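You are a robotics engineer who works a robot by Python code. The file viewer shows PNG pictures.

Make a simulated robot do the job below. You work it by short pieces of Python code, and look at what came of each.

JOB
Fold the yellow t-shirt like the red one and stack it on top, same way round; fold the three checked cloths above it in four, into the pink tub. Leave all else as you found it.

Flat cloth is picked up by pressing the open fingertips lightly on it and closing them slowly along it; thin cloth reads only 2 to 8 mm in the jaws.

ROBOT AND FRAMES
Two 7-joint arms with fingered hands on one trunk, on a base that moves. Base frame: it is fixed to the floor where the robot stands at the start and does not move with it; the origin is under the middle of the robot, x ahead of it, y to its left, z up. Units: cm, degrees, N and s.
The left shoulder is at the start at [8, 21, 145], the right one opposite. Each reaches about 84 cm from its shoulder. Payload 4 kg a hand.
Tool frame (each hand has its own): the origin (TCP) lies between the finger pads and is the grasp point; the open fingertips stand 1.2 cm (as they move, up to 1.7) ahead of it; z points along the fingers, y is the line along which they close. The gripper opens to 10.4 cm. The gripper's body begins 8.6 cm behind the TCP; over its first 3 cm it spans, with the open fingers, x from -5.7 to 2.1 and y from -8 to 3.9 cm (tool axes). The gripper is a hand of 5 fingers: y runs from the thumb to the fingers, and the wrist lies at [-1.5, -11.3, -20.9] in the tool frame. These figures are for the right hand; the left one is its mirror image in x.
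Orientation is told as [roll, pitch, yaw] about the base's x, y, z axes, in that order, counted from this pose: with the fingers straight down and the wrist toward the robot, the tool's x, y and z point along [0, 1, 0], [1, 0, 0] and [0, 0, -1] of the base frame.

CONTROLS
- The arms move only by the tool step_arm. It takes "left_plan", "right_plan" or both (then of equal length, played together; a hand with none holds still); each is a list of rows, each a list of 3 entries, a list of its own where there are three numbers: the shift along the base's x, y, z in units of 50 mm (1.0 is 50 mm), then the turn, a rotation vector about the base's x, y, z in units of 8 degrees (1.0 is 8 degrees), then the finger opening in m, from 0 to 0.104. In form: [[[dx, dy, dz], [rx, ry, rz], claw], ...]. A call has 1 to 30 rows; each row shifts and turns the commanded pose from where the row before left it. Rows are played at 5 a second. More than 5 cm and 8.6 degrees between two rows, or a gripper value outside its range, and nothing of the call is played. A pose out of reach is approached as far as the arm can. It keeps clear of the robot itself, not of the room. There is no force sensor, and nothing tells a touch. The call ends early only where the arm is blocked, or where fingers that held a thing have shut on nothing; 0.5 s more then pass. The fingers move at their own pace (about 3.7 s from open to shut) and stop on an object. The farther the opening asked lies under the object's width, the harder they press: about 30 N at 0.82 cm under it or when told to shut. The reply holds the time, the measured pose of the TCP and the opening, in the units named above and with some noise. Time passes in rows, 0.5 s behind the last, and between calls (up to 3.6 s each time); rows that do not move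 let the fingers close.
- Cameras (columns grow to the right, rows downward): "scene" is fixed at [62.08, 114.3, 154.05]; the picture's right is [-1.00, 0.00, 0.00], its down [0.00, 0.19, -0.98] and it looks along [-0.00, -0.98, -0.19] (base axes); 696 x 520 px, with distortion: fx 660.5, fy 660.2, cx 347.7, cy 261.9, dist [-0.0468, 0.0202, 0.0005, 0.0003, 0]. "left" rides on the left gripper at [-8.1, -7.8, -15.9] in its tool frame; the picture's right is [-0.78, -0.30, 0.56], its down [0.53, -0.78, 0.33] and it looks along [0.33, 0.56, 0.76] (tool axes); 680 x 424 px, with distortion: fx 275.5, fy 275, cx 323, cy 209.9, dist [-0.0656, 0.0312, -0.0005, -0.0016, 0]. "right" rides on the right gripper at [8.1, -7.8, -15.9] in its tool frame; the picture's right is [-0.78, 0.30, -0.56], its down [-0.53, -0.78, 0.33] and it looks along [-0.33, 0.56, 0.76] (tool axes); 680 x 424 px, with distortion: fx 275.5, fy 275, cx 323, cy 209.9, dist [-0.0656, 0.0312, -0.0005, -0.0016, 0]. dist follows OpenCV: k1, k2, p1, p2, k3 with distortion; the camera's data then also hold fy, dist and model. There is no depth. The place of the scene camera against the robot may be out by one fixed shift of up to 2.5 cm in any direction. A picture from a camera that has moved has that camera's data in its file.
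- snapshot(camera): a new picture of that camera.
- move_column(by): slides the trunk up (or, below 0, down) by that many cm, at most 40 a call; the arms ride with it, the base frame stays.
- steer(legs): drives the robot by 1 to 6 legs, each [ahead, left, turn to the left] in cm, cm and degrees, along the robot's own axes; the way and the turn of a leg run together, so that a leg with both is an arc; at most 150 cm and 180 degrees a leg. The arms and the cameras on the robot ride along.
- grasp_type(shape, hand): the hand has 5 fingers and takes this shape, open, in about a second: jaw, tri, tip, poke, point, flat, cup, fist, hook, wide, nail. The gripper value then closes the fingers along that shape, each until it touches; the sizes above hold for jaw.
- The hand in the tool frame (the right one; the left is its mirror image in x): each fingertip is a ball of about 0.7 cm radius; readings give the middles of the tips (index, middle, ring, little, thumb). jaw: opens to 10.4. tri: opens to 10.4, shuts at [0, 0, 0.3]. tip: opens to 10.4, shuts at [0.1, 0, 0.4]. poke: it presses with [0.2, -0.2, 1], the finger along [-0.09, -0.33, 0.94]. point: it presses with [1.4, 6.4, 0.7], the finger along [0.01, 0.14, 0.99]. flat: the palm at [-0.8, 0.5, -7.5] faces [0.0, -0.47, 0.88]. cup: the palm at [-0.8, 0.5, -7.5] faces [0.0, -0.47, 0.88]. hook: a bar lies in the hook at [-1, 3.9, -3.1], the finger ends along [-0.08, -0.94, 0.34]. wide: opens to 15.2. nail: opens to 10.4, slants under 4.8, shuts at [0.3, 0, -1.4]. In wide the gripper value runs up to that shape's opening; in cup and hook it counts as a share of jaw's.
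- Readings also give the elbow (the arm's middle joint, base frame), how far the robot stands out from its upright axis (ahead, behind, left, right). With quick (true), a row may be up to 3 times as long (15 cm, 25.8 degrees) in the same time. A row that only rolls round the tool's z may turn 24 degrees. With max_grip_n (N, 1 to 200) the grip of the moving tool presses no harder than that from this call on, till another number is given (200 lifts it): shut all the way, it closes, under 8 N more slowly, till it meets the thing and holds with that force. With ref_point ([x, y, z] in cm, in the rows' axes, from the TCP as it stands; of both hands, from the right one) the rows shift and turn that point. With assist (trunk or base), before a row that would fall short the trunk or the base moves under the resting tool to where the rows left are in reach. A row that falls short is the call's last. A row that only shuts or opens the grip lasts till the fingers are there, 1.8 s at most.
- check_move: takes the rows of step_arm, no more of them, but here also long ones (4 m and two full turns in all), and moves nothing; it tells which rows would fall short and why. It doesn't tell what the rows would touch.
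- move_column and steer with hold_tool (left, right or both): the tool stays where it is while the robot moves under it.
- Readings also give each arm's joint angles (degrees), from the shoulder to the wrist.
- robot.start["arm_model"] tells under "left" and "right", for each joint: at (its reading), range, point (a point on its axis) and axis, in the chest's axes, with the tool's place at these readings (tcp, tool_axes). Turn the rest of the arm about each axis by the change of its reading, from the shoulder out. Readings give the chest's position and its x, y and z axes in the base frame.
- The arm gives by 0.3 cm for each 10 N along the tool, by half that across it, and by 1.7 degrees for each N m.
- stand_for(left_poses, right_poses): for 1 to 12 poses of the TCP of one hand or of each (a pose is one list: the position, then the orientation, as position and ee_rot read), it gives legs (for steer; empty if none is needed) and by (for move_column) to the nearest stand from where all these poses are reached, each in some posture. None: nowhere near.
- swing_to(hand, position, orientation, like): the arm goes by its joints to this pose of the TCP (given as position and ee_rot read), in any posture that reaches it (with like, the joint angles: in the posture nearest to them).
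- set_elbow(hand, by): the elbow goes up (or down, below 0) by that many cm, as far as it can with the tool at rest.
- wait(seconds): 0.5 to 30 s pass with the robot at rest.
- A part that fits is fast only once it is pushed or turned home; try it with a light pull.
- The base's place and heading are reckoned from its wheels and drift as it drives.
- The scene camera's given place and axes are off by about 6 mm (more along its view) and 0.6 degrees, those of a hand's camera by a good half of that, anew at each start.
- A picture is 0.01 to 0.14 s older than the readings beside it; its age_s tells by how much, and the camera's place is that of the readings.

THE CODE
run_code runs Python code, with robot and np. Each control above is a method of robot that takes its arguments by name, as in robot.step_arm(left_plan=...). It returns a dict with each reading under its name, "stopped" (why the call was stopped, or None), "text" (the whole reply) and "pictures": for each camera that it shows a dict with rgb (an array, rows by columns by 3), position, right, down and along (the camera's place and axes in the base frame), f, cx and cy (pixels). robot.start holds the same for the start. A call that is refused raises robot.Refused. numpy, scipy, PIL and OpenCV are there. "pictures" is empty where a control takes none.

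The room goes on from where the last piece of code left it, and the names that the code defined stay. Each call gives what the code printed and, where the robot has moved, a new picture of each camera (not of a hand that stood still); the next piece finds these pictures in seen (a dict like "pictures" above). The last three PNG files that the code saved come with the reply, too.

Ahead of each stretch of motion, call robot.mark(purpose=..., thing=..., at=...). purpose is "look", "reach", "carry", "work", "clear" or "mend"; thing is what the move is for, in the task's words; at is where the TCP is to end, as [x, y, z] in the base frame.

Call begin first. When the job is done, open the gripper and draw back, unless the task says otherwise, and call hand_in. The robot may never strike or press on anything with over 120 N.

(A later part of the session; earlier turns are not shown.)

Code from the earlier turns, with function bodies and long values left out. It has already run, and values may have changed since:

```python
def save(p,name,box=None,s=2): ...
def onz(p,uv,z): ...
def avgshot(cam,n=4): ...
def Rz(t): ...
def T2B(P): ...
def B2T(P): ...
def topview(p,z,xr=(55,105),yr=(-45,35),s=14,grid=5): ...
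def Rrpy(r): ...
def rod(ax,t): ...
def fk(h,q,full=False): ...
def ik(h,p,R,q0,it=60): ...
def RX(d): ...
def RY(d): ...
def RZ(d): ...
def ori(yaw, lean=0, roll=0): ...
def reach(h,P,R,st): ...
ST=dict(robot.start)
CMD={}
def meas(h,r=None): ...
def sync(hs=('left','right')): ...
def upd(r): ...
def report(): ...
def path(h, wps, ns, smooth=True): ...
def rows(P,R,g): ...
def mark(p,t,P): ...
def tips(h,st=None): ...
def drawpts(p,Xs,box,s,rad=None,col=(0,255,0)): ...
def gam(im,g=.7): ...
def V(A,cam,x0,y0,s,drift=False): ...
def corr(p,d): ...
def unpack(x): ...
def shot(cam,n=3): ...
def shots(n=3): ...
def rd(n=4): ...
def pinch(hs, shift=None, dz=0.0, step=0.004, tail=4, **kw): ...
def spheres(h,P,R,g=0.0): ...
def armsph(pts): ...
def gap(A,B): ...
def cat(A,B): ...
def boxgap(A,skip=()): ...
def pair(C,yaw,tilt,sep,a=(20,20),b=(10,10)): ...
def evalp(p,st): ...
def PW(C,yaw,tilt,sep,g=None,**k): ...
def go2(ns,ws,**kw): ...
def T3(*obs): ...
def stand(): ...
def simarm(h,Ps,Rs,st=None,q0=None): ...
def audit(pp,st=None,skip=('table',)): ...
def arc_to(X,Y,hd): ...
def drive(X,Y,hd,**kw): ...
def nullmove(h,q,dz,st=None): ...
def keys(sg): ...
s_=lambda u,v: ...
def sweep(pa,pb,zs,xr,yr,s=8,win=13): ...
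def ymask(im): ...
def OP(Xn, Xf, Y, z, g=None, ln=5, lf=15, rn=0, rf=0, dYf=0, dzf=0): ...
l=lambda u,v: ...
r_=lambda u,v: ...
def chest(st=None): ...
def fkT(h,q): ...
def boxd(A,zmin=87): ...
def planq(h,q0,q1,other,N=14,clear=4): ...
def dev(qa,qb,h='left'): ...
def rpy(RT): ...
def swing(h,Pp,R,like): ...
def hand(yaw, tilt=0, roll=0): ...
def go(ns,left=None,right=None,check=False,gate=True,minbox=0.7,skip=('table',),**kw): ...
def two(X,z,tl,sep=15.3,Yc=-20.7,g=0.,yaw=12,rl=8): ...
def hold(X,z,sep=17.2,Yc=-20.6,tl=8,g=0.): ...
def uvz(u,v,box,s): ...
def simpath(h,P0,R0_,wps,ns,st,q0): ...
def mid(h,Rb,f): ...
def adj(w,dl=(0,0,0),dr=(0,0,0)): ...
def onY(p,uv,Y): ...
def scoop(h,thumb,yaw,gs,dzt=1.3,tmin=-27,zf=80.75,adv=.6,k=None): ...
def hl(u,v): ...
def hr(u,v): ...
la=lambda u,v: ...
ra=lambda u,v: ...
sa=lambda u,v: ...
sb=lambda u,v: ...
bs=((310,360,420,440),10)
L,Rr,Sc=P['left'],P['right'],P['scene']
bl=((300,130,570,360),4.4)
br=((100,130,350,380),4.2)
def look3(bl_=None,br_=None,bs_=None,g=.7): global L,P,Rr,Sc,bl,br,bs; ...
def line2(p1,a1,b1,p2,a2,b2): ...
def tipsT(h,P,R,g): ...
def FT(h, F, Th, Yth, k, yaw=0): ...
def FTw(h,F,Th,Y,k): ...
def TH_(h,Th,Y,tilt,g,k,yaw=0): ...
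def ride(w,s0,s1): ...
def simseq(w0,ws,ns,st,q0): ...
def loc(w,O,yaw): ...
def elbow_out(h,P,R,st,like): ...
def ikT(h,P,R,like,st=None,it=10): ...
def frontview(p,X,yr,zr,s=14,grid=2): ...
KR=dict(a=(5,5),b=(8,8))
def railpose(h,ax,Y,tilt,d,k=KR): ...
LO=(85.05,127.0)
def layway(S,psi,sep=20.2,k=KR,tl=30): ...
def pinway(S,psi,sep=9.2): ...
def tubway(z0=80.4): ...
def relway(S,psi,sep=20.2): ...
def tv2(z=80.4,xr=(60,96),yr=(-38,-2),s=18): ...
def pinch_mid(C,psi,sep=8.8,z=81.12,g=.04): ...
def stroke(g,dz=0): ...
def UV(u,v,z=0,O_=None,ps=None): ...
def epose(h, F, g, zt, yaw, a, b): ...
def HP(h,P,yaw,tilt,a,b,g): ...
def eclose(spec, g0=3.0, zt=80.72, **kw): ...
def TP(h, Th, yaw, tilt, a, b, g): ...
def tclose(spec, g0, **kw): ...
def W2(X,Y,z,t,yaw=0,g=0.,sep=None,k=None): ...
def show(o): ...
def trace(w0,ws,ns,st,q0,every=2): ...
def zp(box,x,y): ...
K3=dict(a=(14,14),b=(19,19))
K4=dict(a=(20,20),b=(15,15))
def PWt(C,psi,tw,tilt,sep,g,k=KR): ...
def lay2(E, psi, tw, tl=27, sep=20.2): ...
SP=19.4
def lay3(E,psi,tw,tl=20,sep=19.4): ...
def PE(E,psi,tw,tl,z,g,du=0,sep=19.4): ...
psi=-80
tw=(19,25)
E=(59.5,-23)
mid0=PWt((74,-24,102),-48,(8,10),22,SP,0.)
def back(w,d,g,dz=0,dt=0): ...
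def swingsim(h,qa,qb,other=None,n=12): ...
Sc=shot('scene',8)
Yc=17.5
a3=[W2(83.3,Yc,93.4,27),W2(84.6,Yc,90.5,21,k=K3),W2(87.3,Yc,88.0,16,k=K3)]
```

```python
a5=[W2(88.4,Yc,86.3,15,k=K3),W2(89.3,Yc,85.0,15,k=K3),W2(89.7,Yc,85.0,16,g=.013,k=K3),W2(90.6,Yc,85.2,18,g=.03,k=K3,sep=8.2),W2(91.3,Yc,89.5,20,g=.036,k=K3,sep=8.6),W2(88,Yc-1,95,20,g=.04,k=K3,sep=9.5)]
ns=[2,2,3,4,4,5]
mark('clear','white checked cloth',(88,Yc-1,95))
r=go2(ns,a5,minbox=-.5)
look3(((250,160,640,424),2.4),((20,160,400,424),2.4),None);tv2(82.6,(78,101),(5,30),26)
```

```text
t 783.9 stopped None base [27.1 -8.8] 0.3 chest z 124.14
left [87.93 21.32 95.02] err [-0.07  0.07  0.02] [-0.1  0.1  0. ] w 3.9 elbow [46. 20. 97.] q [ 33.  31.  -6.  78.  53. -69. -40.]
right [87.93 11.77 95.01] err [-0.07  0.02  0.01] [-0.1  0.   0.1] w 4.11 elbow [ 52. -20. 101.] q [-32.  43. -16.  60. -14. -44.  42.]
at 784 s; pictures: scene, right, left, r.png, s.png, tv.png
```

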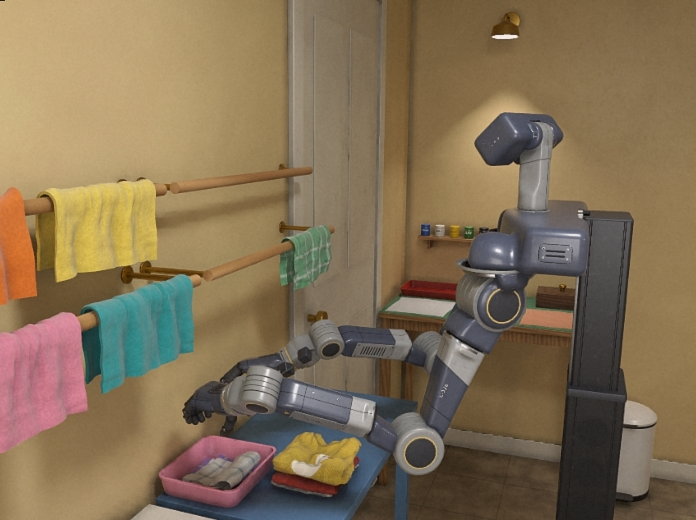

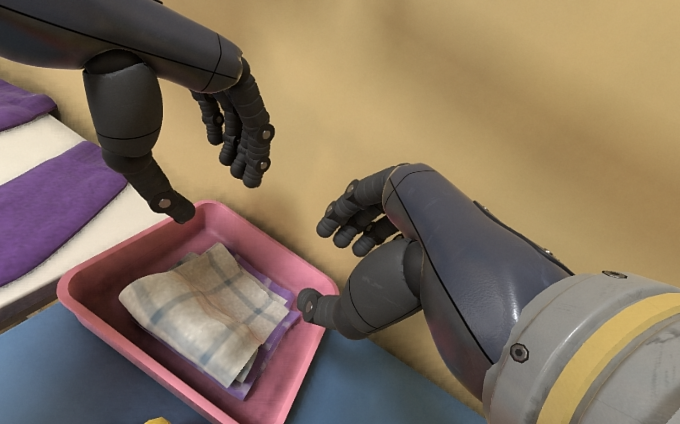

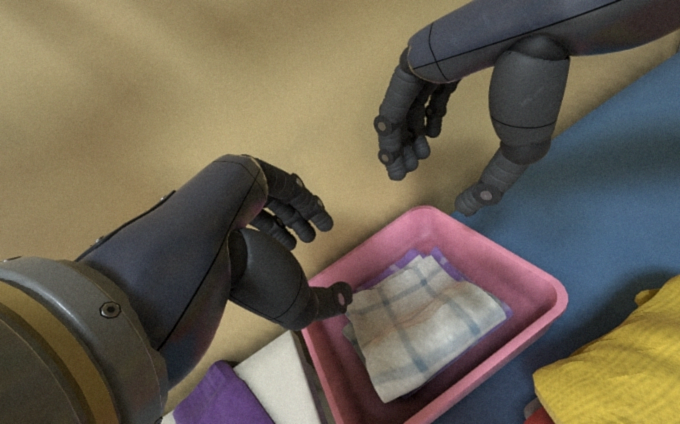

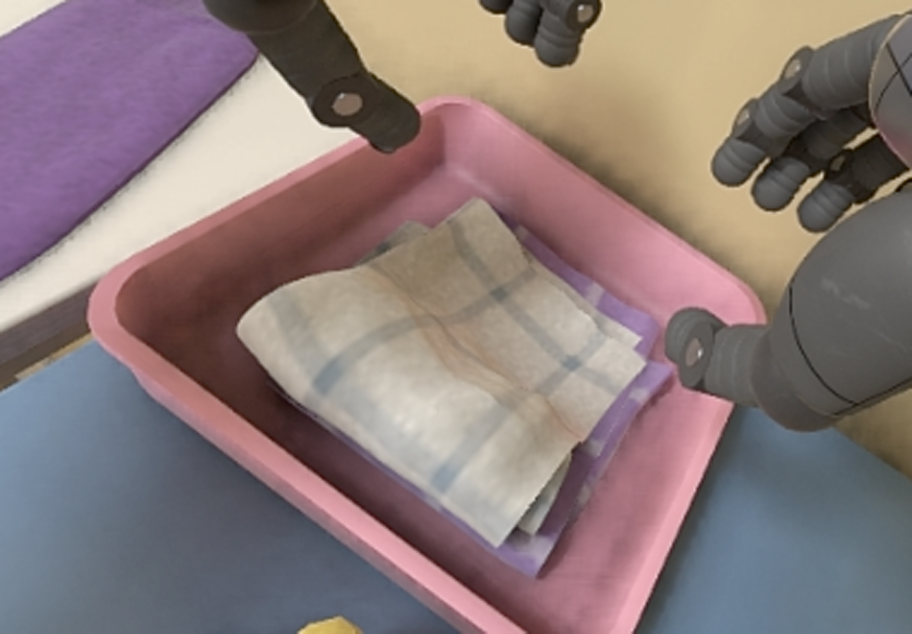

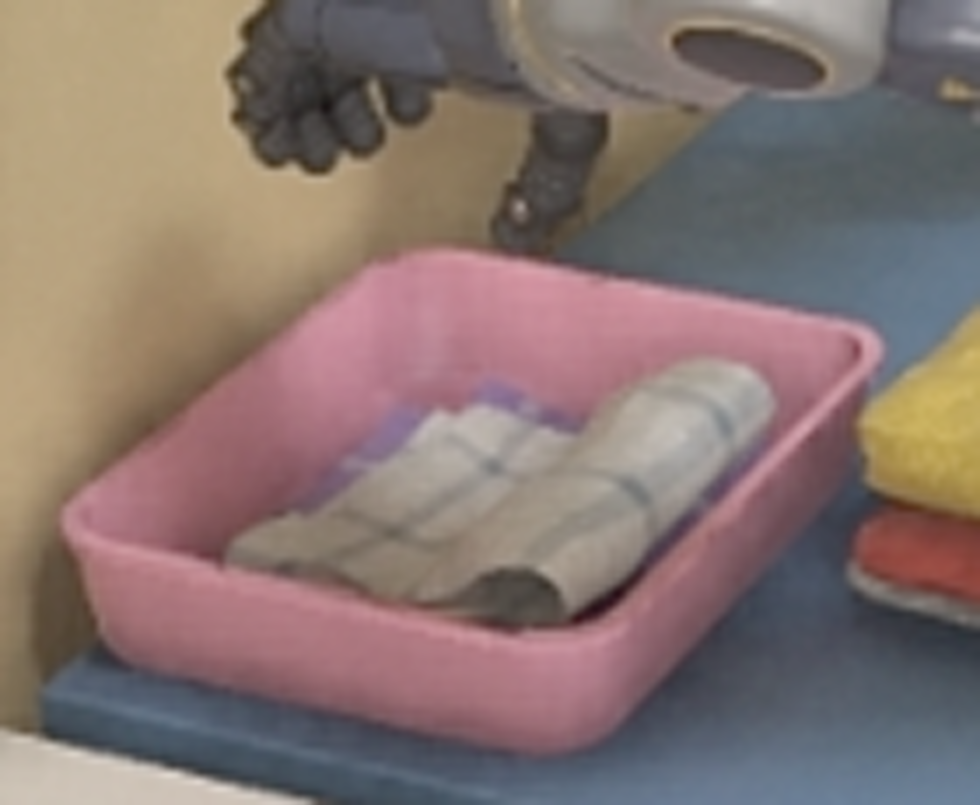

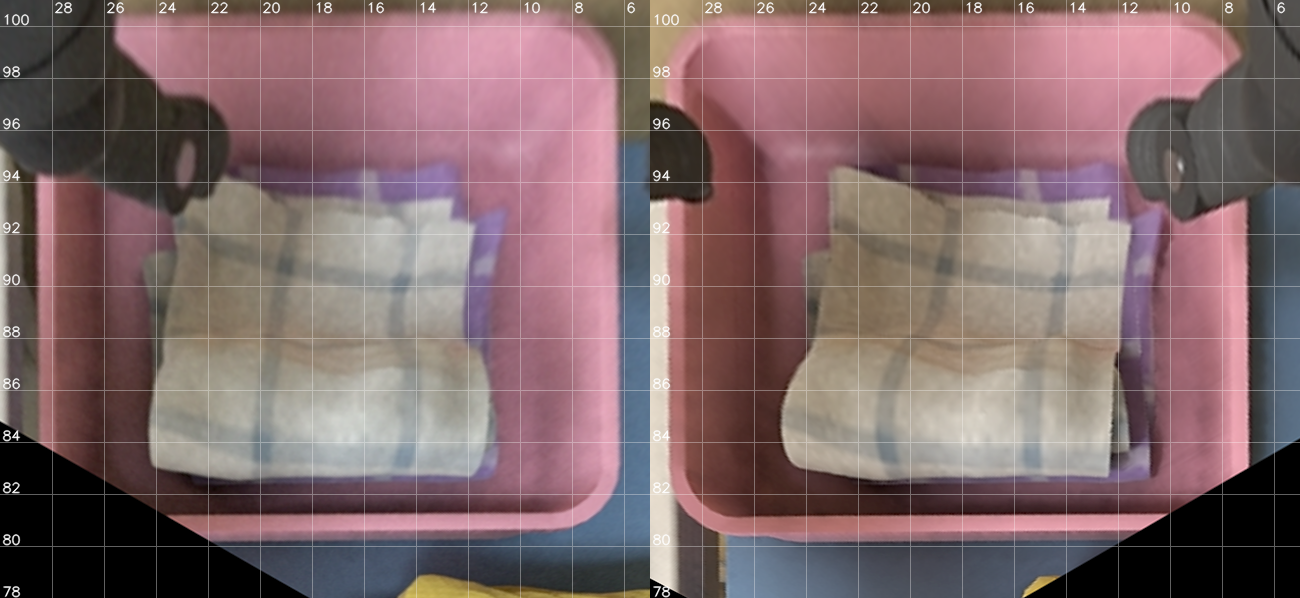

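```python
pt=[W2(85.6,17.6,89,2,g=.013,k=K4,sep=8.2),W2(84.6,17.6,85.6,-4,g=.013,k=K4,sep=8),adj(W2(84.1,17.6,83.7,-6,g=.013,k=K4,sep=8),(-.6,0,0)),adj(W2(84.1,17.6,83.7,-6,g=.013,k=K4,sep=8),(-.6,0,0)),W2(83.8,17.6,89.5,0,g=.02,k=K4,sep=8.6),W2(79,12,98,14,g=.04,k=K3,sep=12)]
ns=[6,3,3,2,4,6]
mark('work','white checked cloth',(84.1,17.6,83.7))
r=go2(ns,pt,minbox=-1.5)
look3(((200,130,600,424),2.4),((60,130,460,424),2.4),None)
```

```text
t 789.8 stopped None base [27.1 -8.8] 0.3 chest z 124.14
left [78.91 17.91 98.09] err [-0.09 -0.09  0.09] [0. 0. 0.] w 3.8 elbow [42. 17. 96.] q [ 35.  22.  -6. 102.  47. -84. -27.]
right [78.96  5.99 98.11] err [-0.04 -0.01  0.11] [-0.1 -0.   0.1] w 4.0 elbow [ 47. -24.  97.] q [-30.  30. -15.  90.  -9. -64.  36.]
at 790 s; pictures: scene, right, left, l.png, r.png, s.png
```

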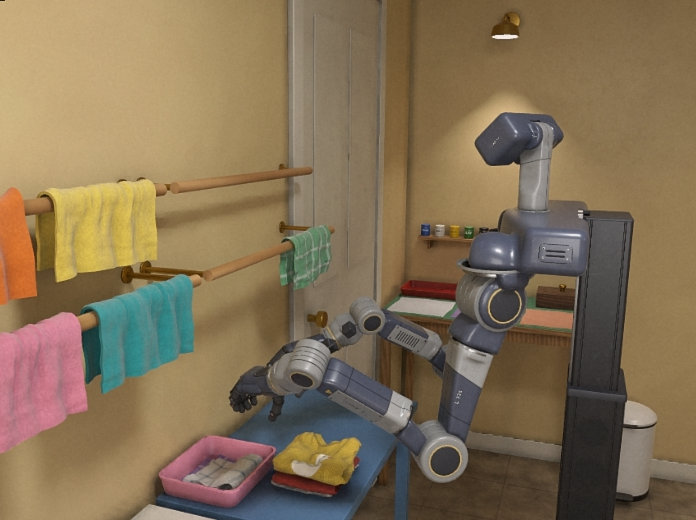

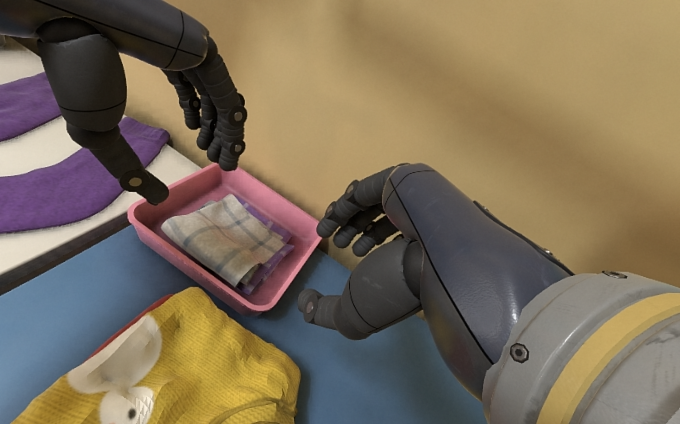

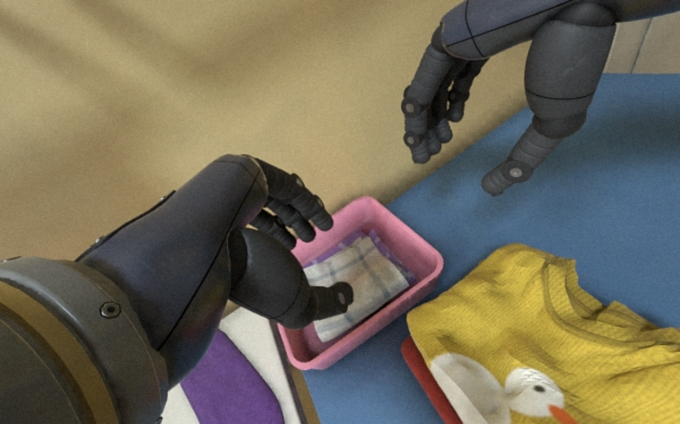

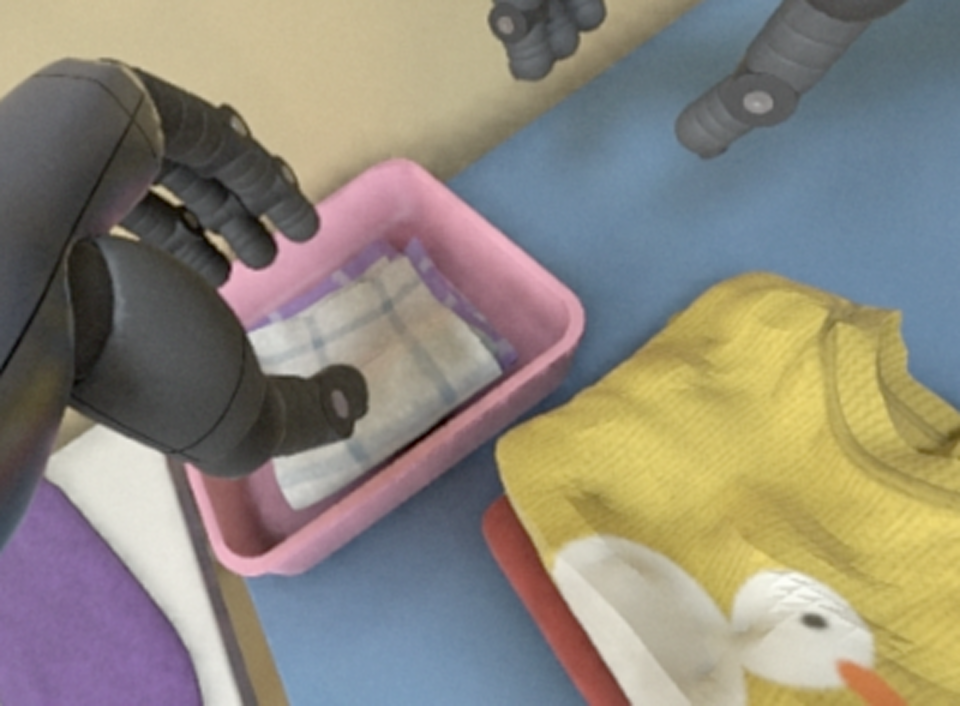

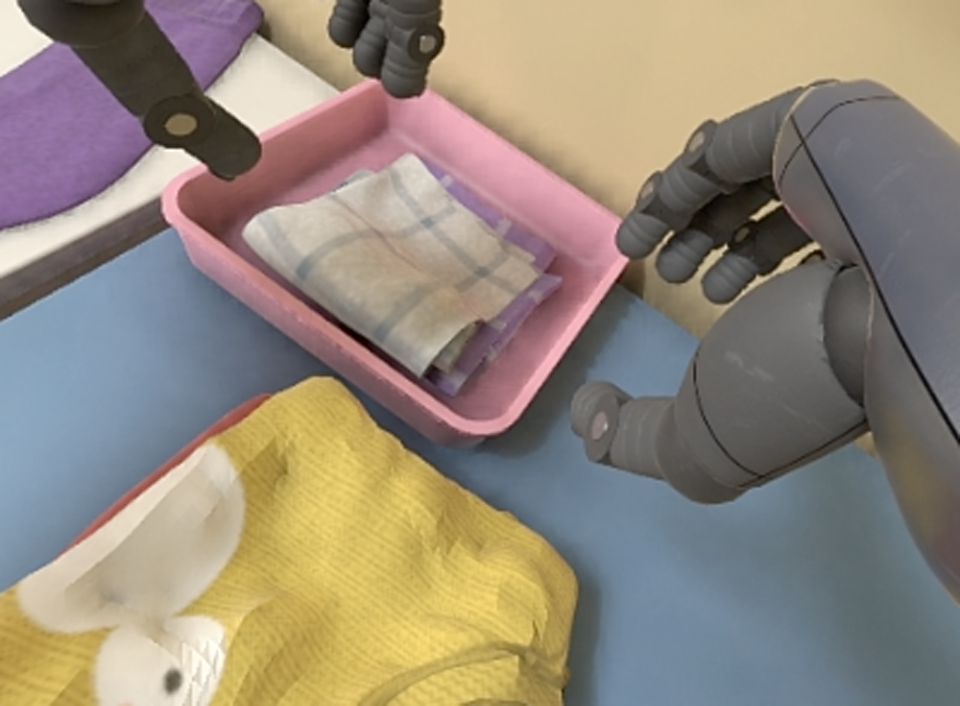

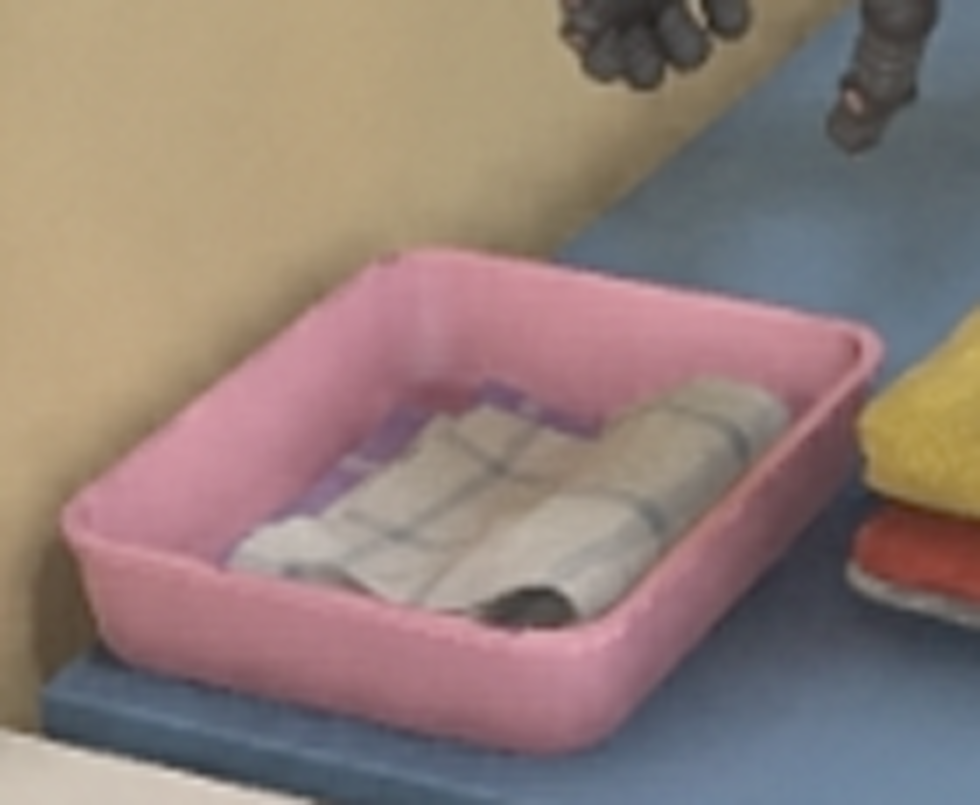

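```python
q0={h:np.array(ST[h+'_joint angles']) for h in CMD};w0={h:(CMD[h][0],CMD[h][1],0.04) for h in CMD}
YY={'left':-12,'right':-30.4}
for TLt in (16,30):
  wa={h:railpose(h,LO,YY[h],TLt,5.0)+(.056,) for h in YY};wb={h:railpose(h,LO,YY[h],TLt,.3)+(.056,) for h in YY}
  ap=[PW((75.5,4,112),0,20,18.4,.05,**KR),PW((75.5,-5,126),0,22,18.4,.056,**KR),PW((79,-16,133.3),0,22,18.4,.056,**KR)]
  trace(w0,ap+[wa,wb],[7,6,5,5,4],stand(),q0,3);show(simseq(w0,ap+[wa],[7,6,5,5],stand(),q0))
```

```text
left [[35, 22, -7, 101], [35, 23, -10, 114], [32, 32, -16, 124], [30, 49, -22, 124], [30, 72, -32, 119], [28, 94, -43, 108], [20, 106, -52, 94], [11, 108, -57, 82], [8, 106, -58, 77], [9, 101, -61, 80]] err 0.0 mg 6
right [[-29, 30, -15, 89], [-29, 31, -15, 103], [-29, 37, -14, 111], [-29, 48, -7, 115], [-32, 63, 5, 114], [-42, 82, 26, 110], [-42, 100, 42, 101], [-38, 108, 53, 92], [-35, 108, 57, 87], [-36, 104, 61, 91]] err 1.0 mg 0
{'left': (0.0, 6, 4.5, 'green'), 'right': (1.0, 0, 4.5, 'green')} 2.7 {'left': [8.0, 107.0, -58.0, 77.0, 55.0, -93.0, 56.0], 'right': [-35.0, 109.0, 56.0, 87.0, -59.0, -99.0, -48.0]}
left [[35, 22, -7, 101], [35, 23, -10, 114], [32, 32, -16, 124], [30, 49, -22, 124], [30, 72, -32, 119], [28, 94, -43, 108], [20, 106, -52, 94], [14, 106, -58, 92], [12, 102, -62, 92], [13, 97, -64, 93]] err 0.0 mg 6
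right [[-29, 30, -15, 89], [-29, 31, -15, 103], [-29, 37, -14, 111], [-29, 48, -7, 115], [-32, 63, 5, 114], [-42, 82, 26, 109], [-42, 100, 42, 101], [-41, 105, 52, 102], [-40, 103, 58, 103], [-40, 99, 63, 104]] err 1.0 mg 0
{'left': (0.0, 6, 4.3, 'green'), 'right': (1.0, 0, 4.5, 'green')} 2.7 {'left': [12.0, 104.0, -61.0, 92.0, 42.0, -90.0, 65.0], 'right': [-40.0, 104.0, 57.0, 103.0, -47.0, -95.0, -57.0]}
at 790 s; pictures: none, as the robot has not moved
```

```python
st0=stand()
for up_ in (10,14):
  st=(st0[0],st0[1],st0[2]+up_,st0[3]);wr_=ride(w0,st0,st)
  TLt=22
  wa={h:railpose(h,LO,YY[h],TLt,5.0)+(.056,) for h in YY};wb={h:railpose(h,LO,YY[h],TLt,.3)+(.056,) for h in YY}
  ap=[PW((75.5,3,121),0,20,18.4,.05,**KR),PW((76.5,-9,131),0,22,18.4,.056,**KR),PW((80.5,-18.5,133.3),0,22,18.4,.056,**KR)]
  trace(wr_,ap+[wa,wb],[6,6,4,3,4],st,q0,3);o=simseq(wr_,ap+[wa],[6,6,4,3],st,q0);show(o)
  pull=[PW((82.3,-21,134.2),0,20,18.9,0.,**KR),PW((75.5,-21,136),0,22,SP,0.,**KR),PW((74.5,-20,122),-8,24,SP,0.,**KR)]
  show(simseq(wa,pull,[4,6,6],st,o[2]))
```

```text
left [[35, 22, -7, 101], [34, 24, -11, 117], [29, 34, -18, 126], [24, 50, -26, 125], [19, 66, -37, 119], [11, 79, -47, 106], [8, 83, -55, 96], [10, 82, -59, 94]] err 0.0 mg 6
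right [[-29, 30, -15, 89], [-29, 31, -15, 105], [-28, 38, -13, 114], [-24, 47, -4, 119], [-20, 56, 6, 120], [-12, 63, 17, 113], [-7, 63, 21, 107], [-7, 59, 22, 105]] err 0.7 mg 0
{'left': (0.0, 6, 4.5, 'green'), 'right': (0.7, 0, 4.2, 'green')} 2.7 {'left': [8.0, 83.0, -56.0, 95.0, 30.0, -94.0, 59.0], 'right': [-7.0, 62.0, 22.0, 106.0, 2.0, -110.0, -16.0]}
{'left': (0.0, 15, 3.9, 'green'), 'right': (4.8, 0, 4.6, 'green')} 2.7 {'left': [26.0, 86.0, -83.0, 118.0, 31.0, -79.0, 80.0], 'right': [58.0, 45.0, -56.0, 135.0, 27.0, -91.0, 34.0]}
left [[35, 22, -7, 101], [34, 19, -10, 116], [28, 23, -17, 126], [20, 37, -23, 127], [11, 52, -30, 122], [2, 62, -37, 109], [-1, 65, -41, 99], [0, 63, -44, 96]] err 0.0 mg 8
right [[-29, 30, -15, 89], [-28, 28, -15, 104], [-27, 30, -14, 114], [-22, 37, -7, 121], [-16, 46, 2, 123], [-5, 52, 9, 117], [2, 52, 10, 110], [5, 48, 8, 108]] err 0.0 mg 4
{'left': (0.0, 8, 4.5, 'green'), 'right': (0.0, 4, 4.2, 'green')} 2.7 {'left': [-1.0, 65.0, -42.0, 98.0, 10.0, -96.0, 45.0], 'right': [4.0, 51.0, 10.0, 109.0, 14.0, -103.0, -7.0]}
{'left': (0.0, 6, 3.9, 'green'), 'right': (0.0, 1, 4.6, 'green')} 2.7 {'left': [25.0, 65.0, -80.0, 118.0, 16.0, -82.0, 68.0], 'right': [54.0, 24.0, -51.0, 135.0, 16.0, -86.0, 17.0]}
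at 790 s; pictures: none, as the robot has not moved
```

```python
for up_,TLt in ((12,35),(9,35),(14,35)):
  st=(st0[0],st0[1],st0[2]+up_,st0[3]);wr_=ride(w0,st0,st)
  wa={h:railpose(h,LO,YY[h],TLt,5.0)+(.056,) for h in YY};wb={h:railpose(h,LO,YY[h],TLt,.3)+(.056,) for h in YY}
  ap=[PW((77,5,121),0,24,18.4,.05,**KR),PW((78,-6,132),0,30,18.4,.056,**KR),PW((81,-17,133.3),0,34,18.4,.056,**KR)]
  trace(wr_,ap+[wa,wb],[6,6,4,3,4],st,q0,3);o=simseq(wr_,ap+[wa],[6,6,4,3],st,q0);show(o)
  pull=[PW((82.5,-20,134.2),0,34,18.9,0.,**KR),PW((79.5,-17,139),0,34,SP,0.,**KR),PW((78,-13,128),-4,30,SP,0.,**KR),PW((77,-12,111+up_),-16,25,SP,0.,**KR)]
  o=simseq(wa,pull,[4,6,6,4],st,o[2]);show(o)
  w1=ride(pull[-1],st,st0);lw=lay3(E,psi,tw)
  show(simseq(w1,[mid0]+lw,[6,6,2,3,3,3,3],st0,o[2]));print()
```

```text
left [[35, 22, -7, 101], [34, 22, -10, 114], [30, 26, -15, 124], [24, 40, -20, 126], [16, 51, -28, 124], [5, 57, -37, 115], [-2, 58, -42, 108], [-2, 54, -43, 105]] err 0.0 mg 15
right [[-29, 30, -15, 89], [-29, 30, -15, 102], [-28, 33, -15, 111], [-25, 41, -9, 117], [-20, 47, -2, 121], [-9, 48, 9, 121], [0, 45, 14, 119], [1, 40, 14, 117]] err 0.0 mg 14
{'left': (0.0, 15, 4.2, 'green'), 'right': (0.0, 14, 3.1, 'green')} 2.7 {'left': [-3.0, 57.0, -43.0, 106.0, -5.0, -90.0, 43.0], 'right': [1.0, 43.0, 14.0, 119.0, 17.0, -92.0, -12.0]}
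{'left': (0.0, 11, 1.0, 'rail'), 'right': (0.0, 8, 3.7, 'green')} 2.7 {'left': [25.0, 42.0, -42.0, 116.0, 27.0, -79.0, 18.0], 'right': [-3.0, 28.0, -22.0, 131.0, -20.0, -100.0, 25.0]}
{'left': (0.0, 31, 0.8, 'green'), 'right': (0.0, 7, 6.5, 'green')} 3.7 {'left': [7.0, 36.0, -53.0, 59.0, 72.0, -45.0, -50.0], 'right': [7.0, -26.0, -44.0, 106.0, -72.0, -80.0, 94.0]}

left [[35, 22, -7, 101], [34, 25, -10, 115], [31, 33, -16, 124], [27, 49, -22, 124], [21, 61, -31, 121], [11, 69, -43, 113], [4, 70, -50, 106], [5, 67, -53, 104]] err 0.0 mg 12
right [[-29, 30, -15, 89], [-29, 33, -15, 103], [-29, 39, -14, 111], [-26, 48, -7, 116], [-23, 54, 1, 119], [-13, 56, 13, 119], [-5, 53, 19, 117], [-3, 47, 19, 116]] err 0.0 mg 10
{'left': (0.0, 12, 4.2, 'green'), 'right': (0.0, 10, 3.1, 'green')} 2.7 {'left': [4.0, 69.0, -51.0, 105.0, 6.0, -93.0, 51.0], 'right': [-4.0, 51.0, 19.0, 117.0, 12.0, -98.0, -14.0]}
{'left': (0.0, 14, 1.6, 'rail'), 'right': (0.0, 3, 3.7, 'green')} 2.7 {'left': [43.0, 62.0, -69.0, 116.0, 36.0, -66.0, 39.0], 'right': [-4.0, 28.0, -22.0, 131.0, -20.0, -100.0, 25.0]}
{'left': (0.0, 31, 0.8, 'green'), 'right': (0.0, 7, 6.5, 'green')} 3.7 {'left': [14.0, 44.0, -74.0, 59.0, 86.0, -36.0, -47.0], 'right': [6.0, -26.0, -44.0, 106.0, -72.0, -80.0, 94.0]}

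left [[35, 22, -7, 101], [34, 20, -9, 113], [30, 22, -14, 124], [23, 34, -19, 127], [14, 45, -26, 125], [2, 51, -34, 116], [-5, 52, -38, 108], [-5, 48, -39, 105]] err 0.0 mg 18
right [[-29, 30, -15, 89], [-29, 28, -16, 102], [-28, 30, -15, 110], [-24, 36, -10, 118], [-19, 42, -3, 122], [-7, 43, 7, 122], [2, 40, 12, 120], [3, 35, 12, 117]] err 0.0 mg 18
{'left': (0.0, 18, 4.2, 'green'), 'right': (0.0, 18, 3.1, 'green')} 2.7 {'left': [-6.0, 50.0, -39.0, 107.0, -10.0, -87.0, 39.0], 'right': [3.0, 38.0, 12.0, 119.0, 18.0, -88.0, -11.0]}
{'left': (0.0, 13, 1.0, 'rail'), 'right': (0.0, 10, 3.7, 'green')} 2.7 {'left': [14.0, 37.0, -28.0, 116.0, 23.0, -83.0, 10.0], 'right': [-6.0, 27.0, -19.0, 131.0, -21.0, -100.0, 24.0]}
{'left': (0.0, 31, 0.8, 'green'), 'right': (0.0, 7, 6.5, 'green')} 3.7 {'left': [1.0, 33.0, -39.0, 59.0, 65.0, -49.0, -52.0], 'right': [4.0, -25.0, -43.0, 106.0, -71.0, -81.0, 94.0]}
at 790 s; pictures: none, as the robot has not moved
```

```python
TLt=35
mark('reach','green checked cloth',(84.5,-21.2,127.6))
upd(robot.move_column(by=14));sync()
wa={h:railpose(h,LO,YY[h],TLt,5.0)+(.056,) for h in YY}
ap=[PW((77,5,121.5),0,24,18.4,.05,**KR),PW((78,-6,132),0,30,18.4,.056,**KR),PW((81,-17,133.3),0,34,18.4,.056,**KR)]
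r=go2([6,6,4,3],ap+[wa])
look3(((100,60,680,424),1.7),((0,60,580,424),1.7),((230,170,400,320),6))
save(gam(np.vstack([topview(p,127.6,(79,95),(-42,0),26,2) for p in (L,Rr)]),.8),'tv.png',None,1)
```

```text
t 797.0 stopped None base [27.1 -8.8] 0.3 chest z 138.14
left [ 82.04 -11.94 131.5 ] err [0.03 0.06 0.16] [0.1 0.1 0. ] w 5.54 elbow [ 57.  10. 117.] q [ -8.  49. -35. 108. -12. -88.  36.]
right [ 81.93 -30.38 131.45] err [-0.08  0.02  0.11] [ 0.5  0.2 -0. ] w 5.46 elbow [ 52. -31. 113.] q [  5.  38.   9. 120.  19. -89.  -9.]
at 797 s; pictures: scene, right, left, r.png, s.png, tv.png
```

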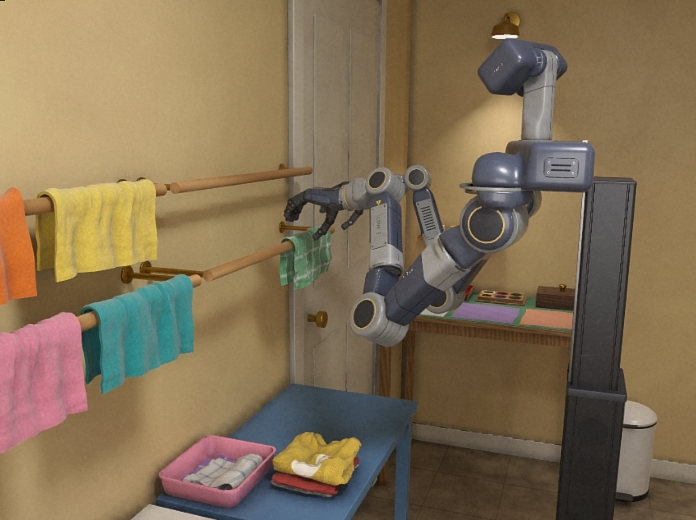

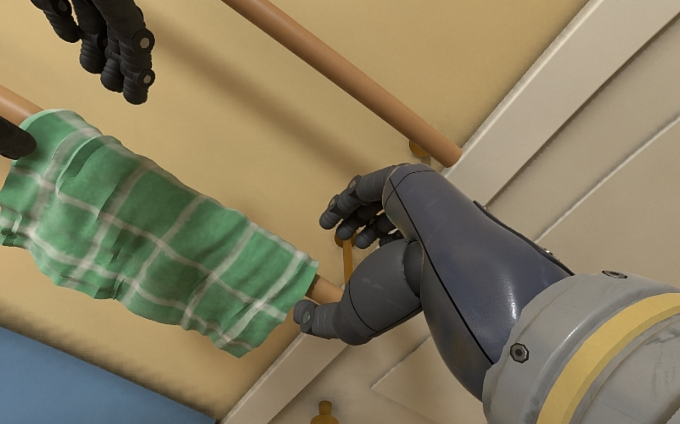

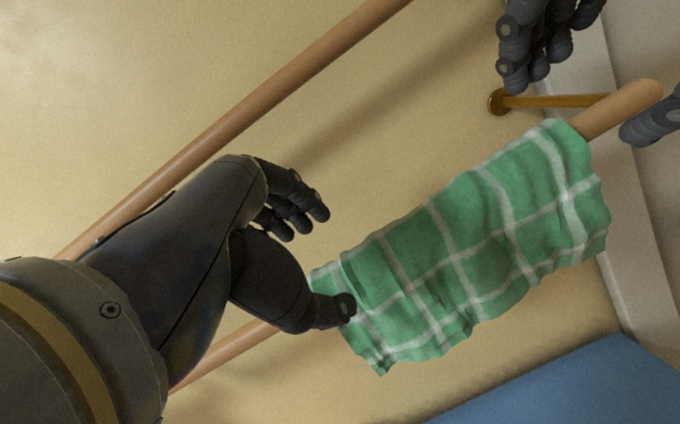

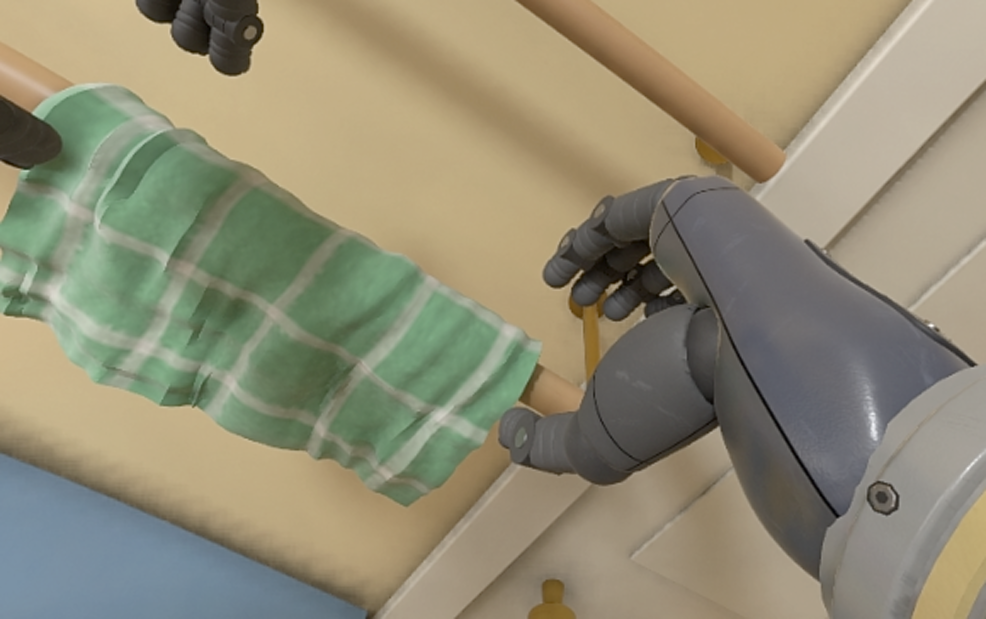

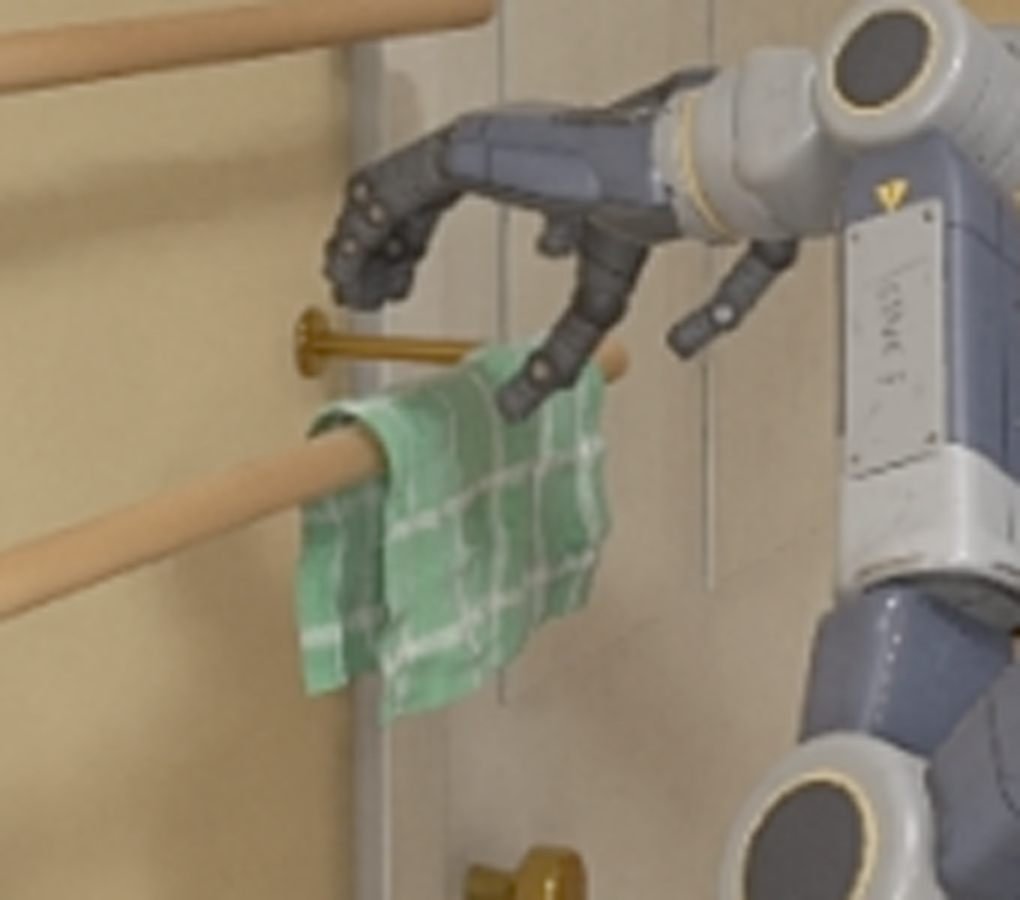

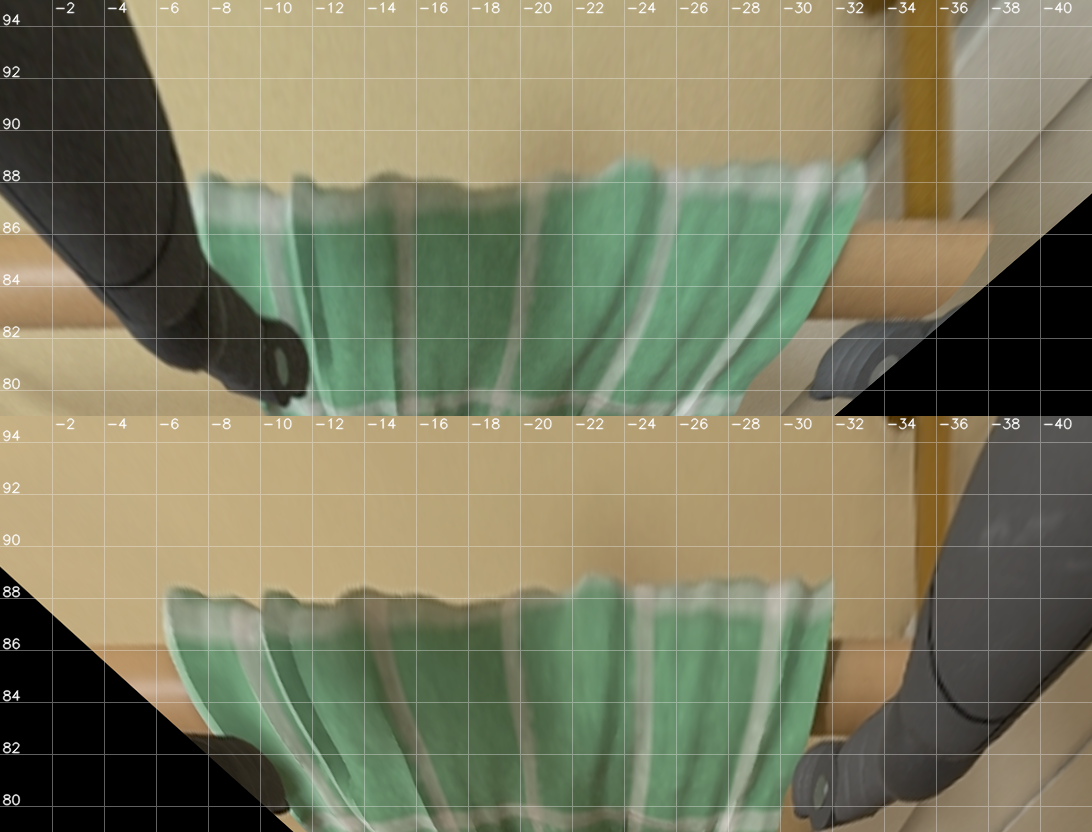

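```python
def rays(pl,pr,z):
    A=[B2T(np.array(L['position'])),B2T(np.array(Rr['position']))];D=[np.array([pl[0],pl[1],z])-A[0],np.array([pr[0],pr[1],z])-A[1]]
    t=np.linalg.lstsq(np.stack([D[0],-D[1]],1),A[1]-A[0],rcond=None)[0];X=(A[0]+t[0]*D[0]+A[1]+t[1]*D[1])/2;return X.round(2)
for pl,pr in [((87.0,-10.4),(87.1,-9.4)),((87.3,-15.5),(87.3,-14.4)),((87.6,-20.6),(87.6,-19.7)),((87.9,-25.8),(87.9,-24.8)),((88.0,-31.0),(88.0,-29.8)),((79.5,-19.0),(79.5,-20.2)),((79.5,-23.0),(79.5,-24.4))]:
    X=rays(pl,pr,127.6);print(X,np.degrees(np.arctan2(LO[0]-X[0],X[2]-LO[1])).round())
print([T3((L,a),(Rr,zp(br,*b))) for a,b in [((453,260),(272,312)),((508,228),(362,368)),((565,194),(443,415)),((406,286),(178,266))]])
```

```text
[ 84.59 -11.15 129.03] 13.0
[ 84.52 -15.71 129.2 ] 14.0
[ 85.26 -20.24 128.93] -6.0
[ 85.32 -24.82 129.05] -8.0
[ 84.98 -29.17 129.29] 2.0
[ 82.14 -19.34 125.26] 121.0
[ 82.64 -24.28 124.81] 132.0
[(array([ 83.1, -19.5, 124.5]), [0.06, 0.06]), (array([ 83.2, -24.3, 124.3]), [0.01, 0.01]), (array([ 82.8, -28.8, 124.5]), [0.05, 0.05]), (array([ 82.6, -15.3, 124.8]), [0.13, 0.13])]
at 797 s; pictures: none, as the robot has not moved
```

```python
YY={'left':-10.5,'right':-29.4};TL={'left':12,'right':20}
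SK=('table','green','rail')
wb={h:railpose(h,LO,YY[h],TL[h]+4,3.2)+(.058,) for h in YY}
wc={h:railpose(h,LO,YY[h],TL[h],.2)+(.056,) for h in YY}
mark('reach','green checked cloth',(84.9,-20,127.5))
go2([5,4,8,2],[wb,wc,{h:(None,None,.02) for h in YY},{h:(None,None,0.) for h in YY}],skip=SK,max_grip_n=9)
for h in YY:
    t=B2T(tips(h));print(h,t.round(2).tolist(),np.hypot(t[:,0]-LO[0],t[:,2]-LO[1]).round(2))
look3(((200,60,680,400),2),((0,60,480,400),2),((250,190,370,310),8))
```

```text
t 803.1 stopped None base [27.1 -8.8] 0.3 chest z 138.15
left [ 84.94 -10.47 127.73] err [-0.    0.03  0.24] [-0.1 -0.  -0. ] w 2.13 elbow [ 59.   9. 121.] q [-10.  58. -24.  92.   5. -98.  31.]
right [ 84.82 -29.42 127.64] err [-0.06 -0.02  0.17] [ 0.3  0.1 -0.1] w 2.42 elbow [ 55. -31. 116.] q [  4.  46.   6. 107.  14. -96.  -5.]
left [[86.78, -11.29, 127.86], [87.07, -9.59, 127.62], [86.74, -7.9, 127.77], [86.71, -6.18, 128.69], [83.46, -10.49, 127.16]] [1.93 2.12 1.86 2.37 1.6 ]
right [[86.73, -28.59, 128.08], [86.96, -30.27, 127.86], [86.72, -32.04, 127.92], [86.48, -33.6, 128.96], [83.49, -29.36, 126.95]] [2.   2.1  1.91 2.43 1.56]
at 803 s; pictures: scene, right, left, l.png, r.png, s.png
```

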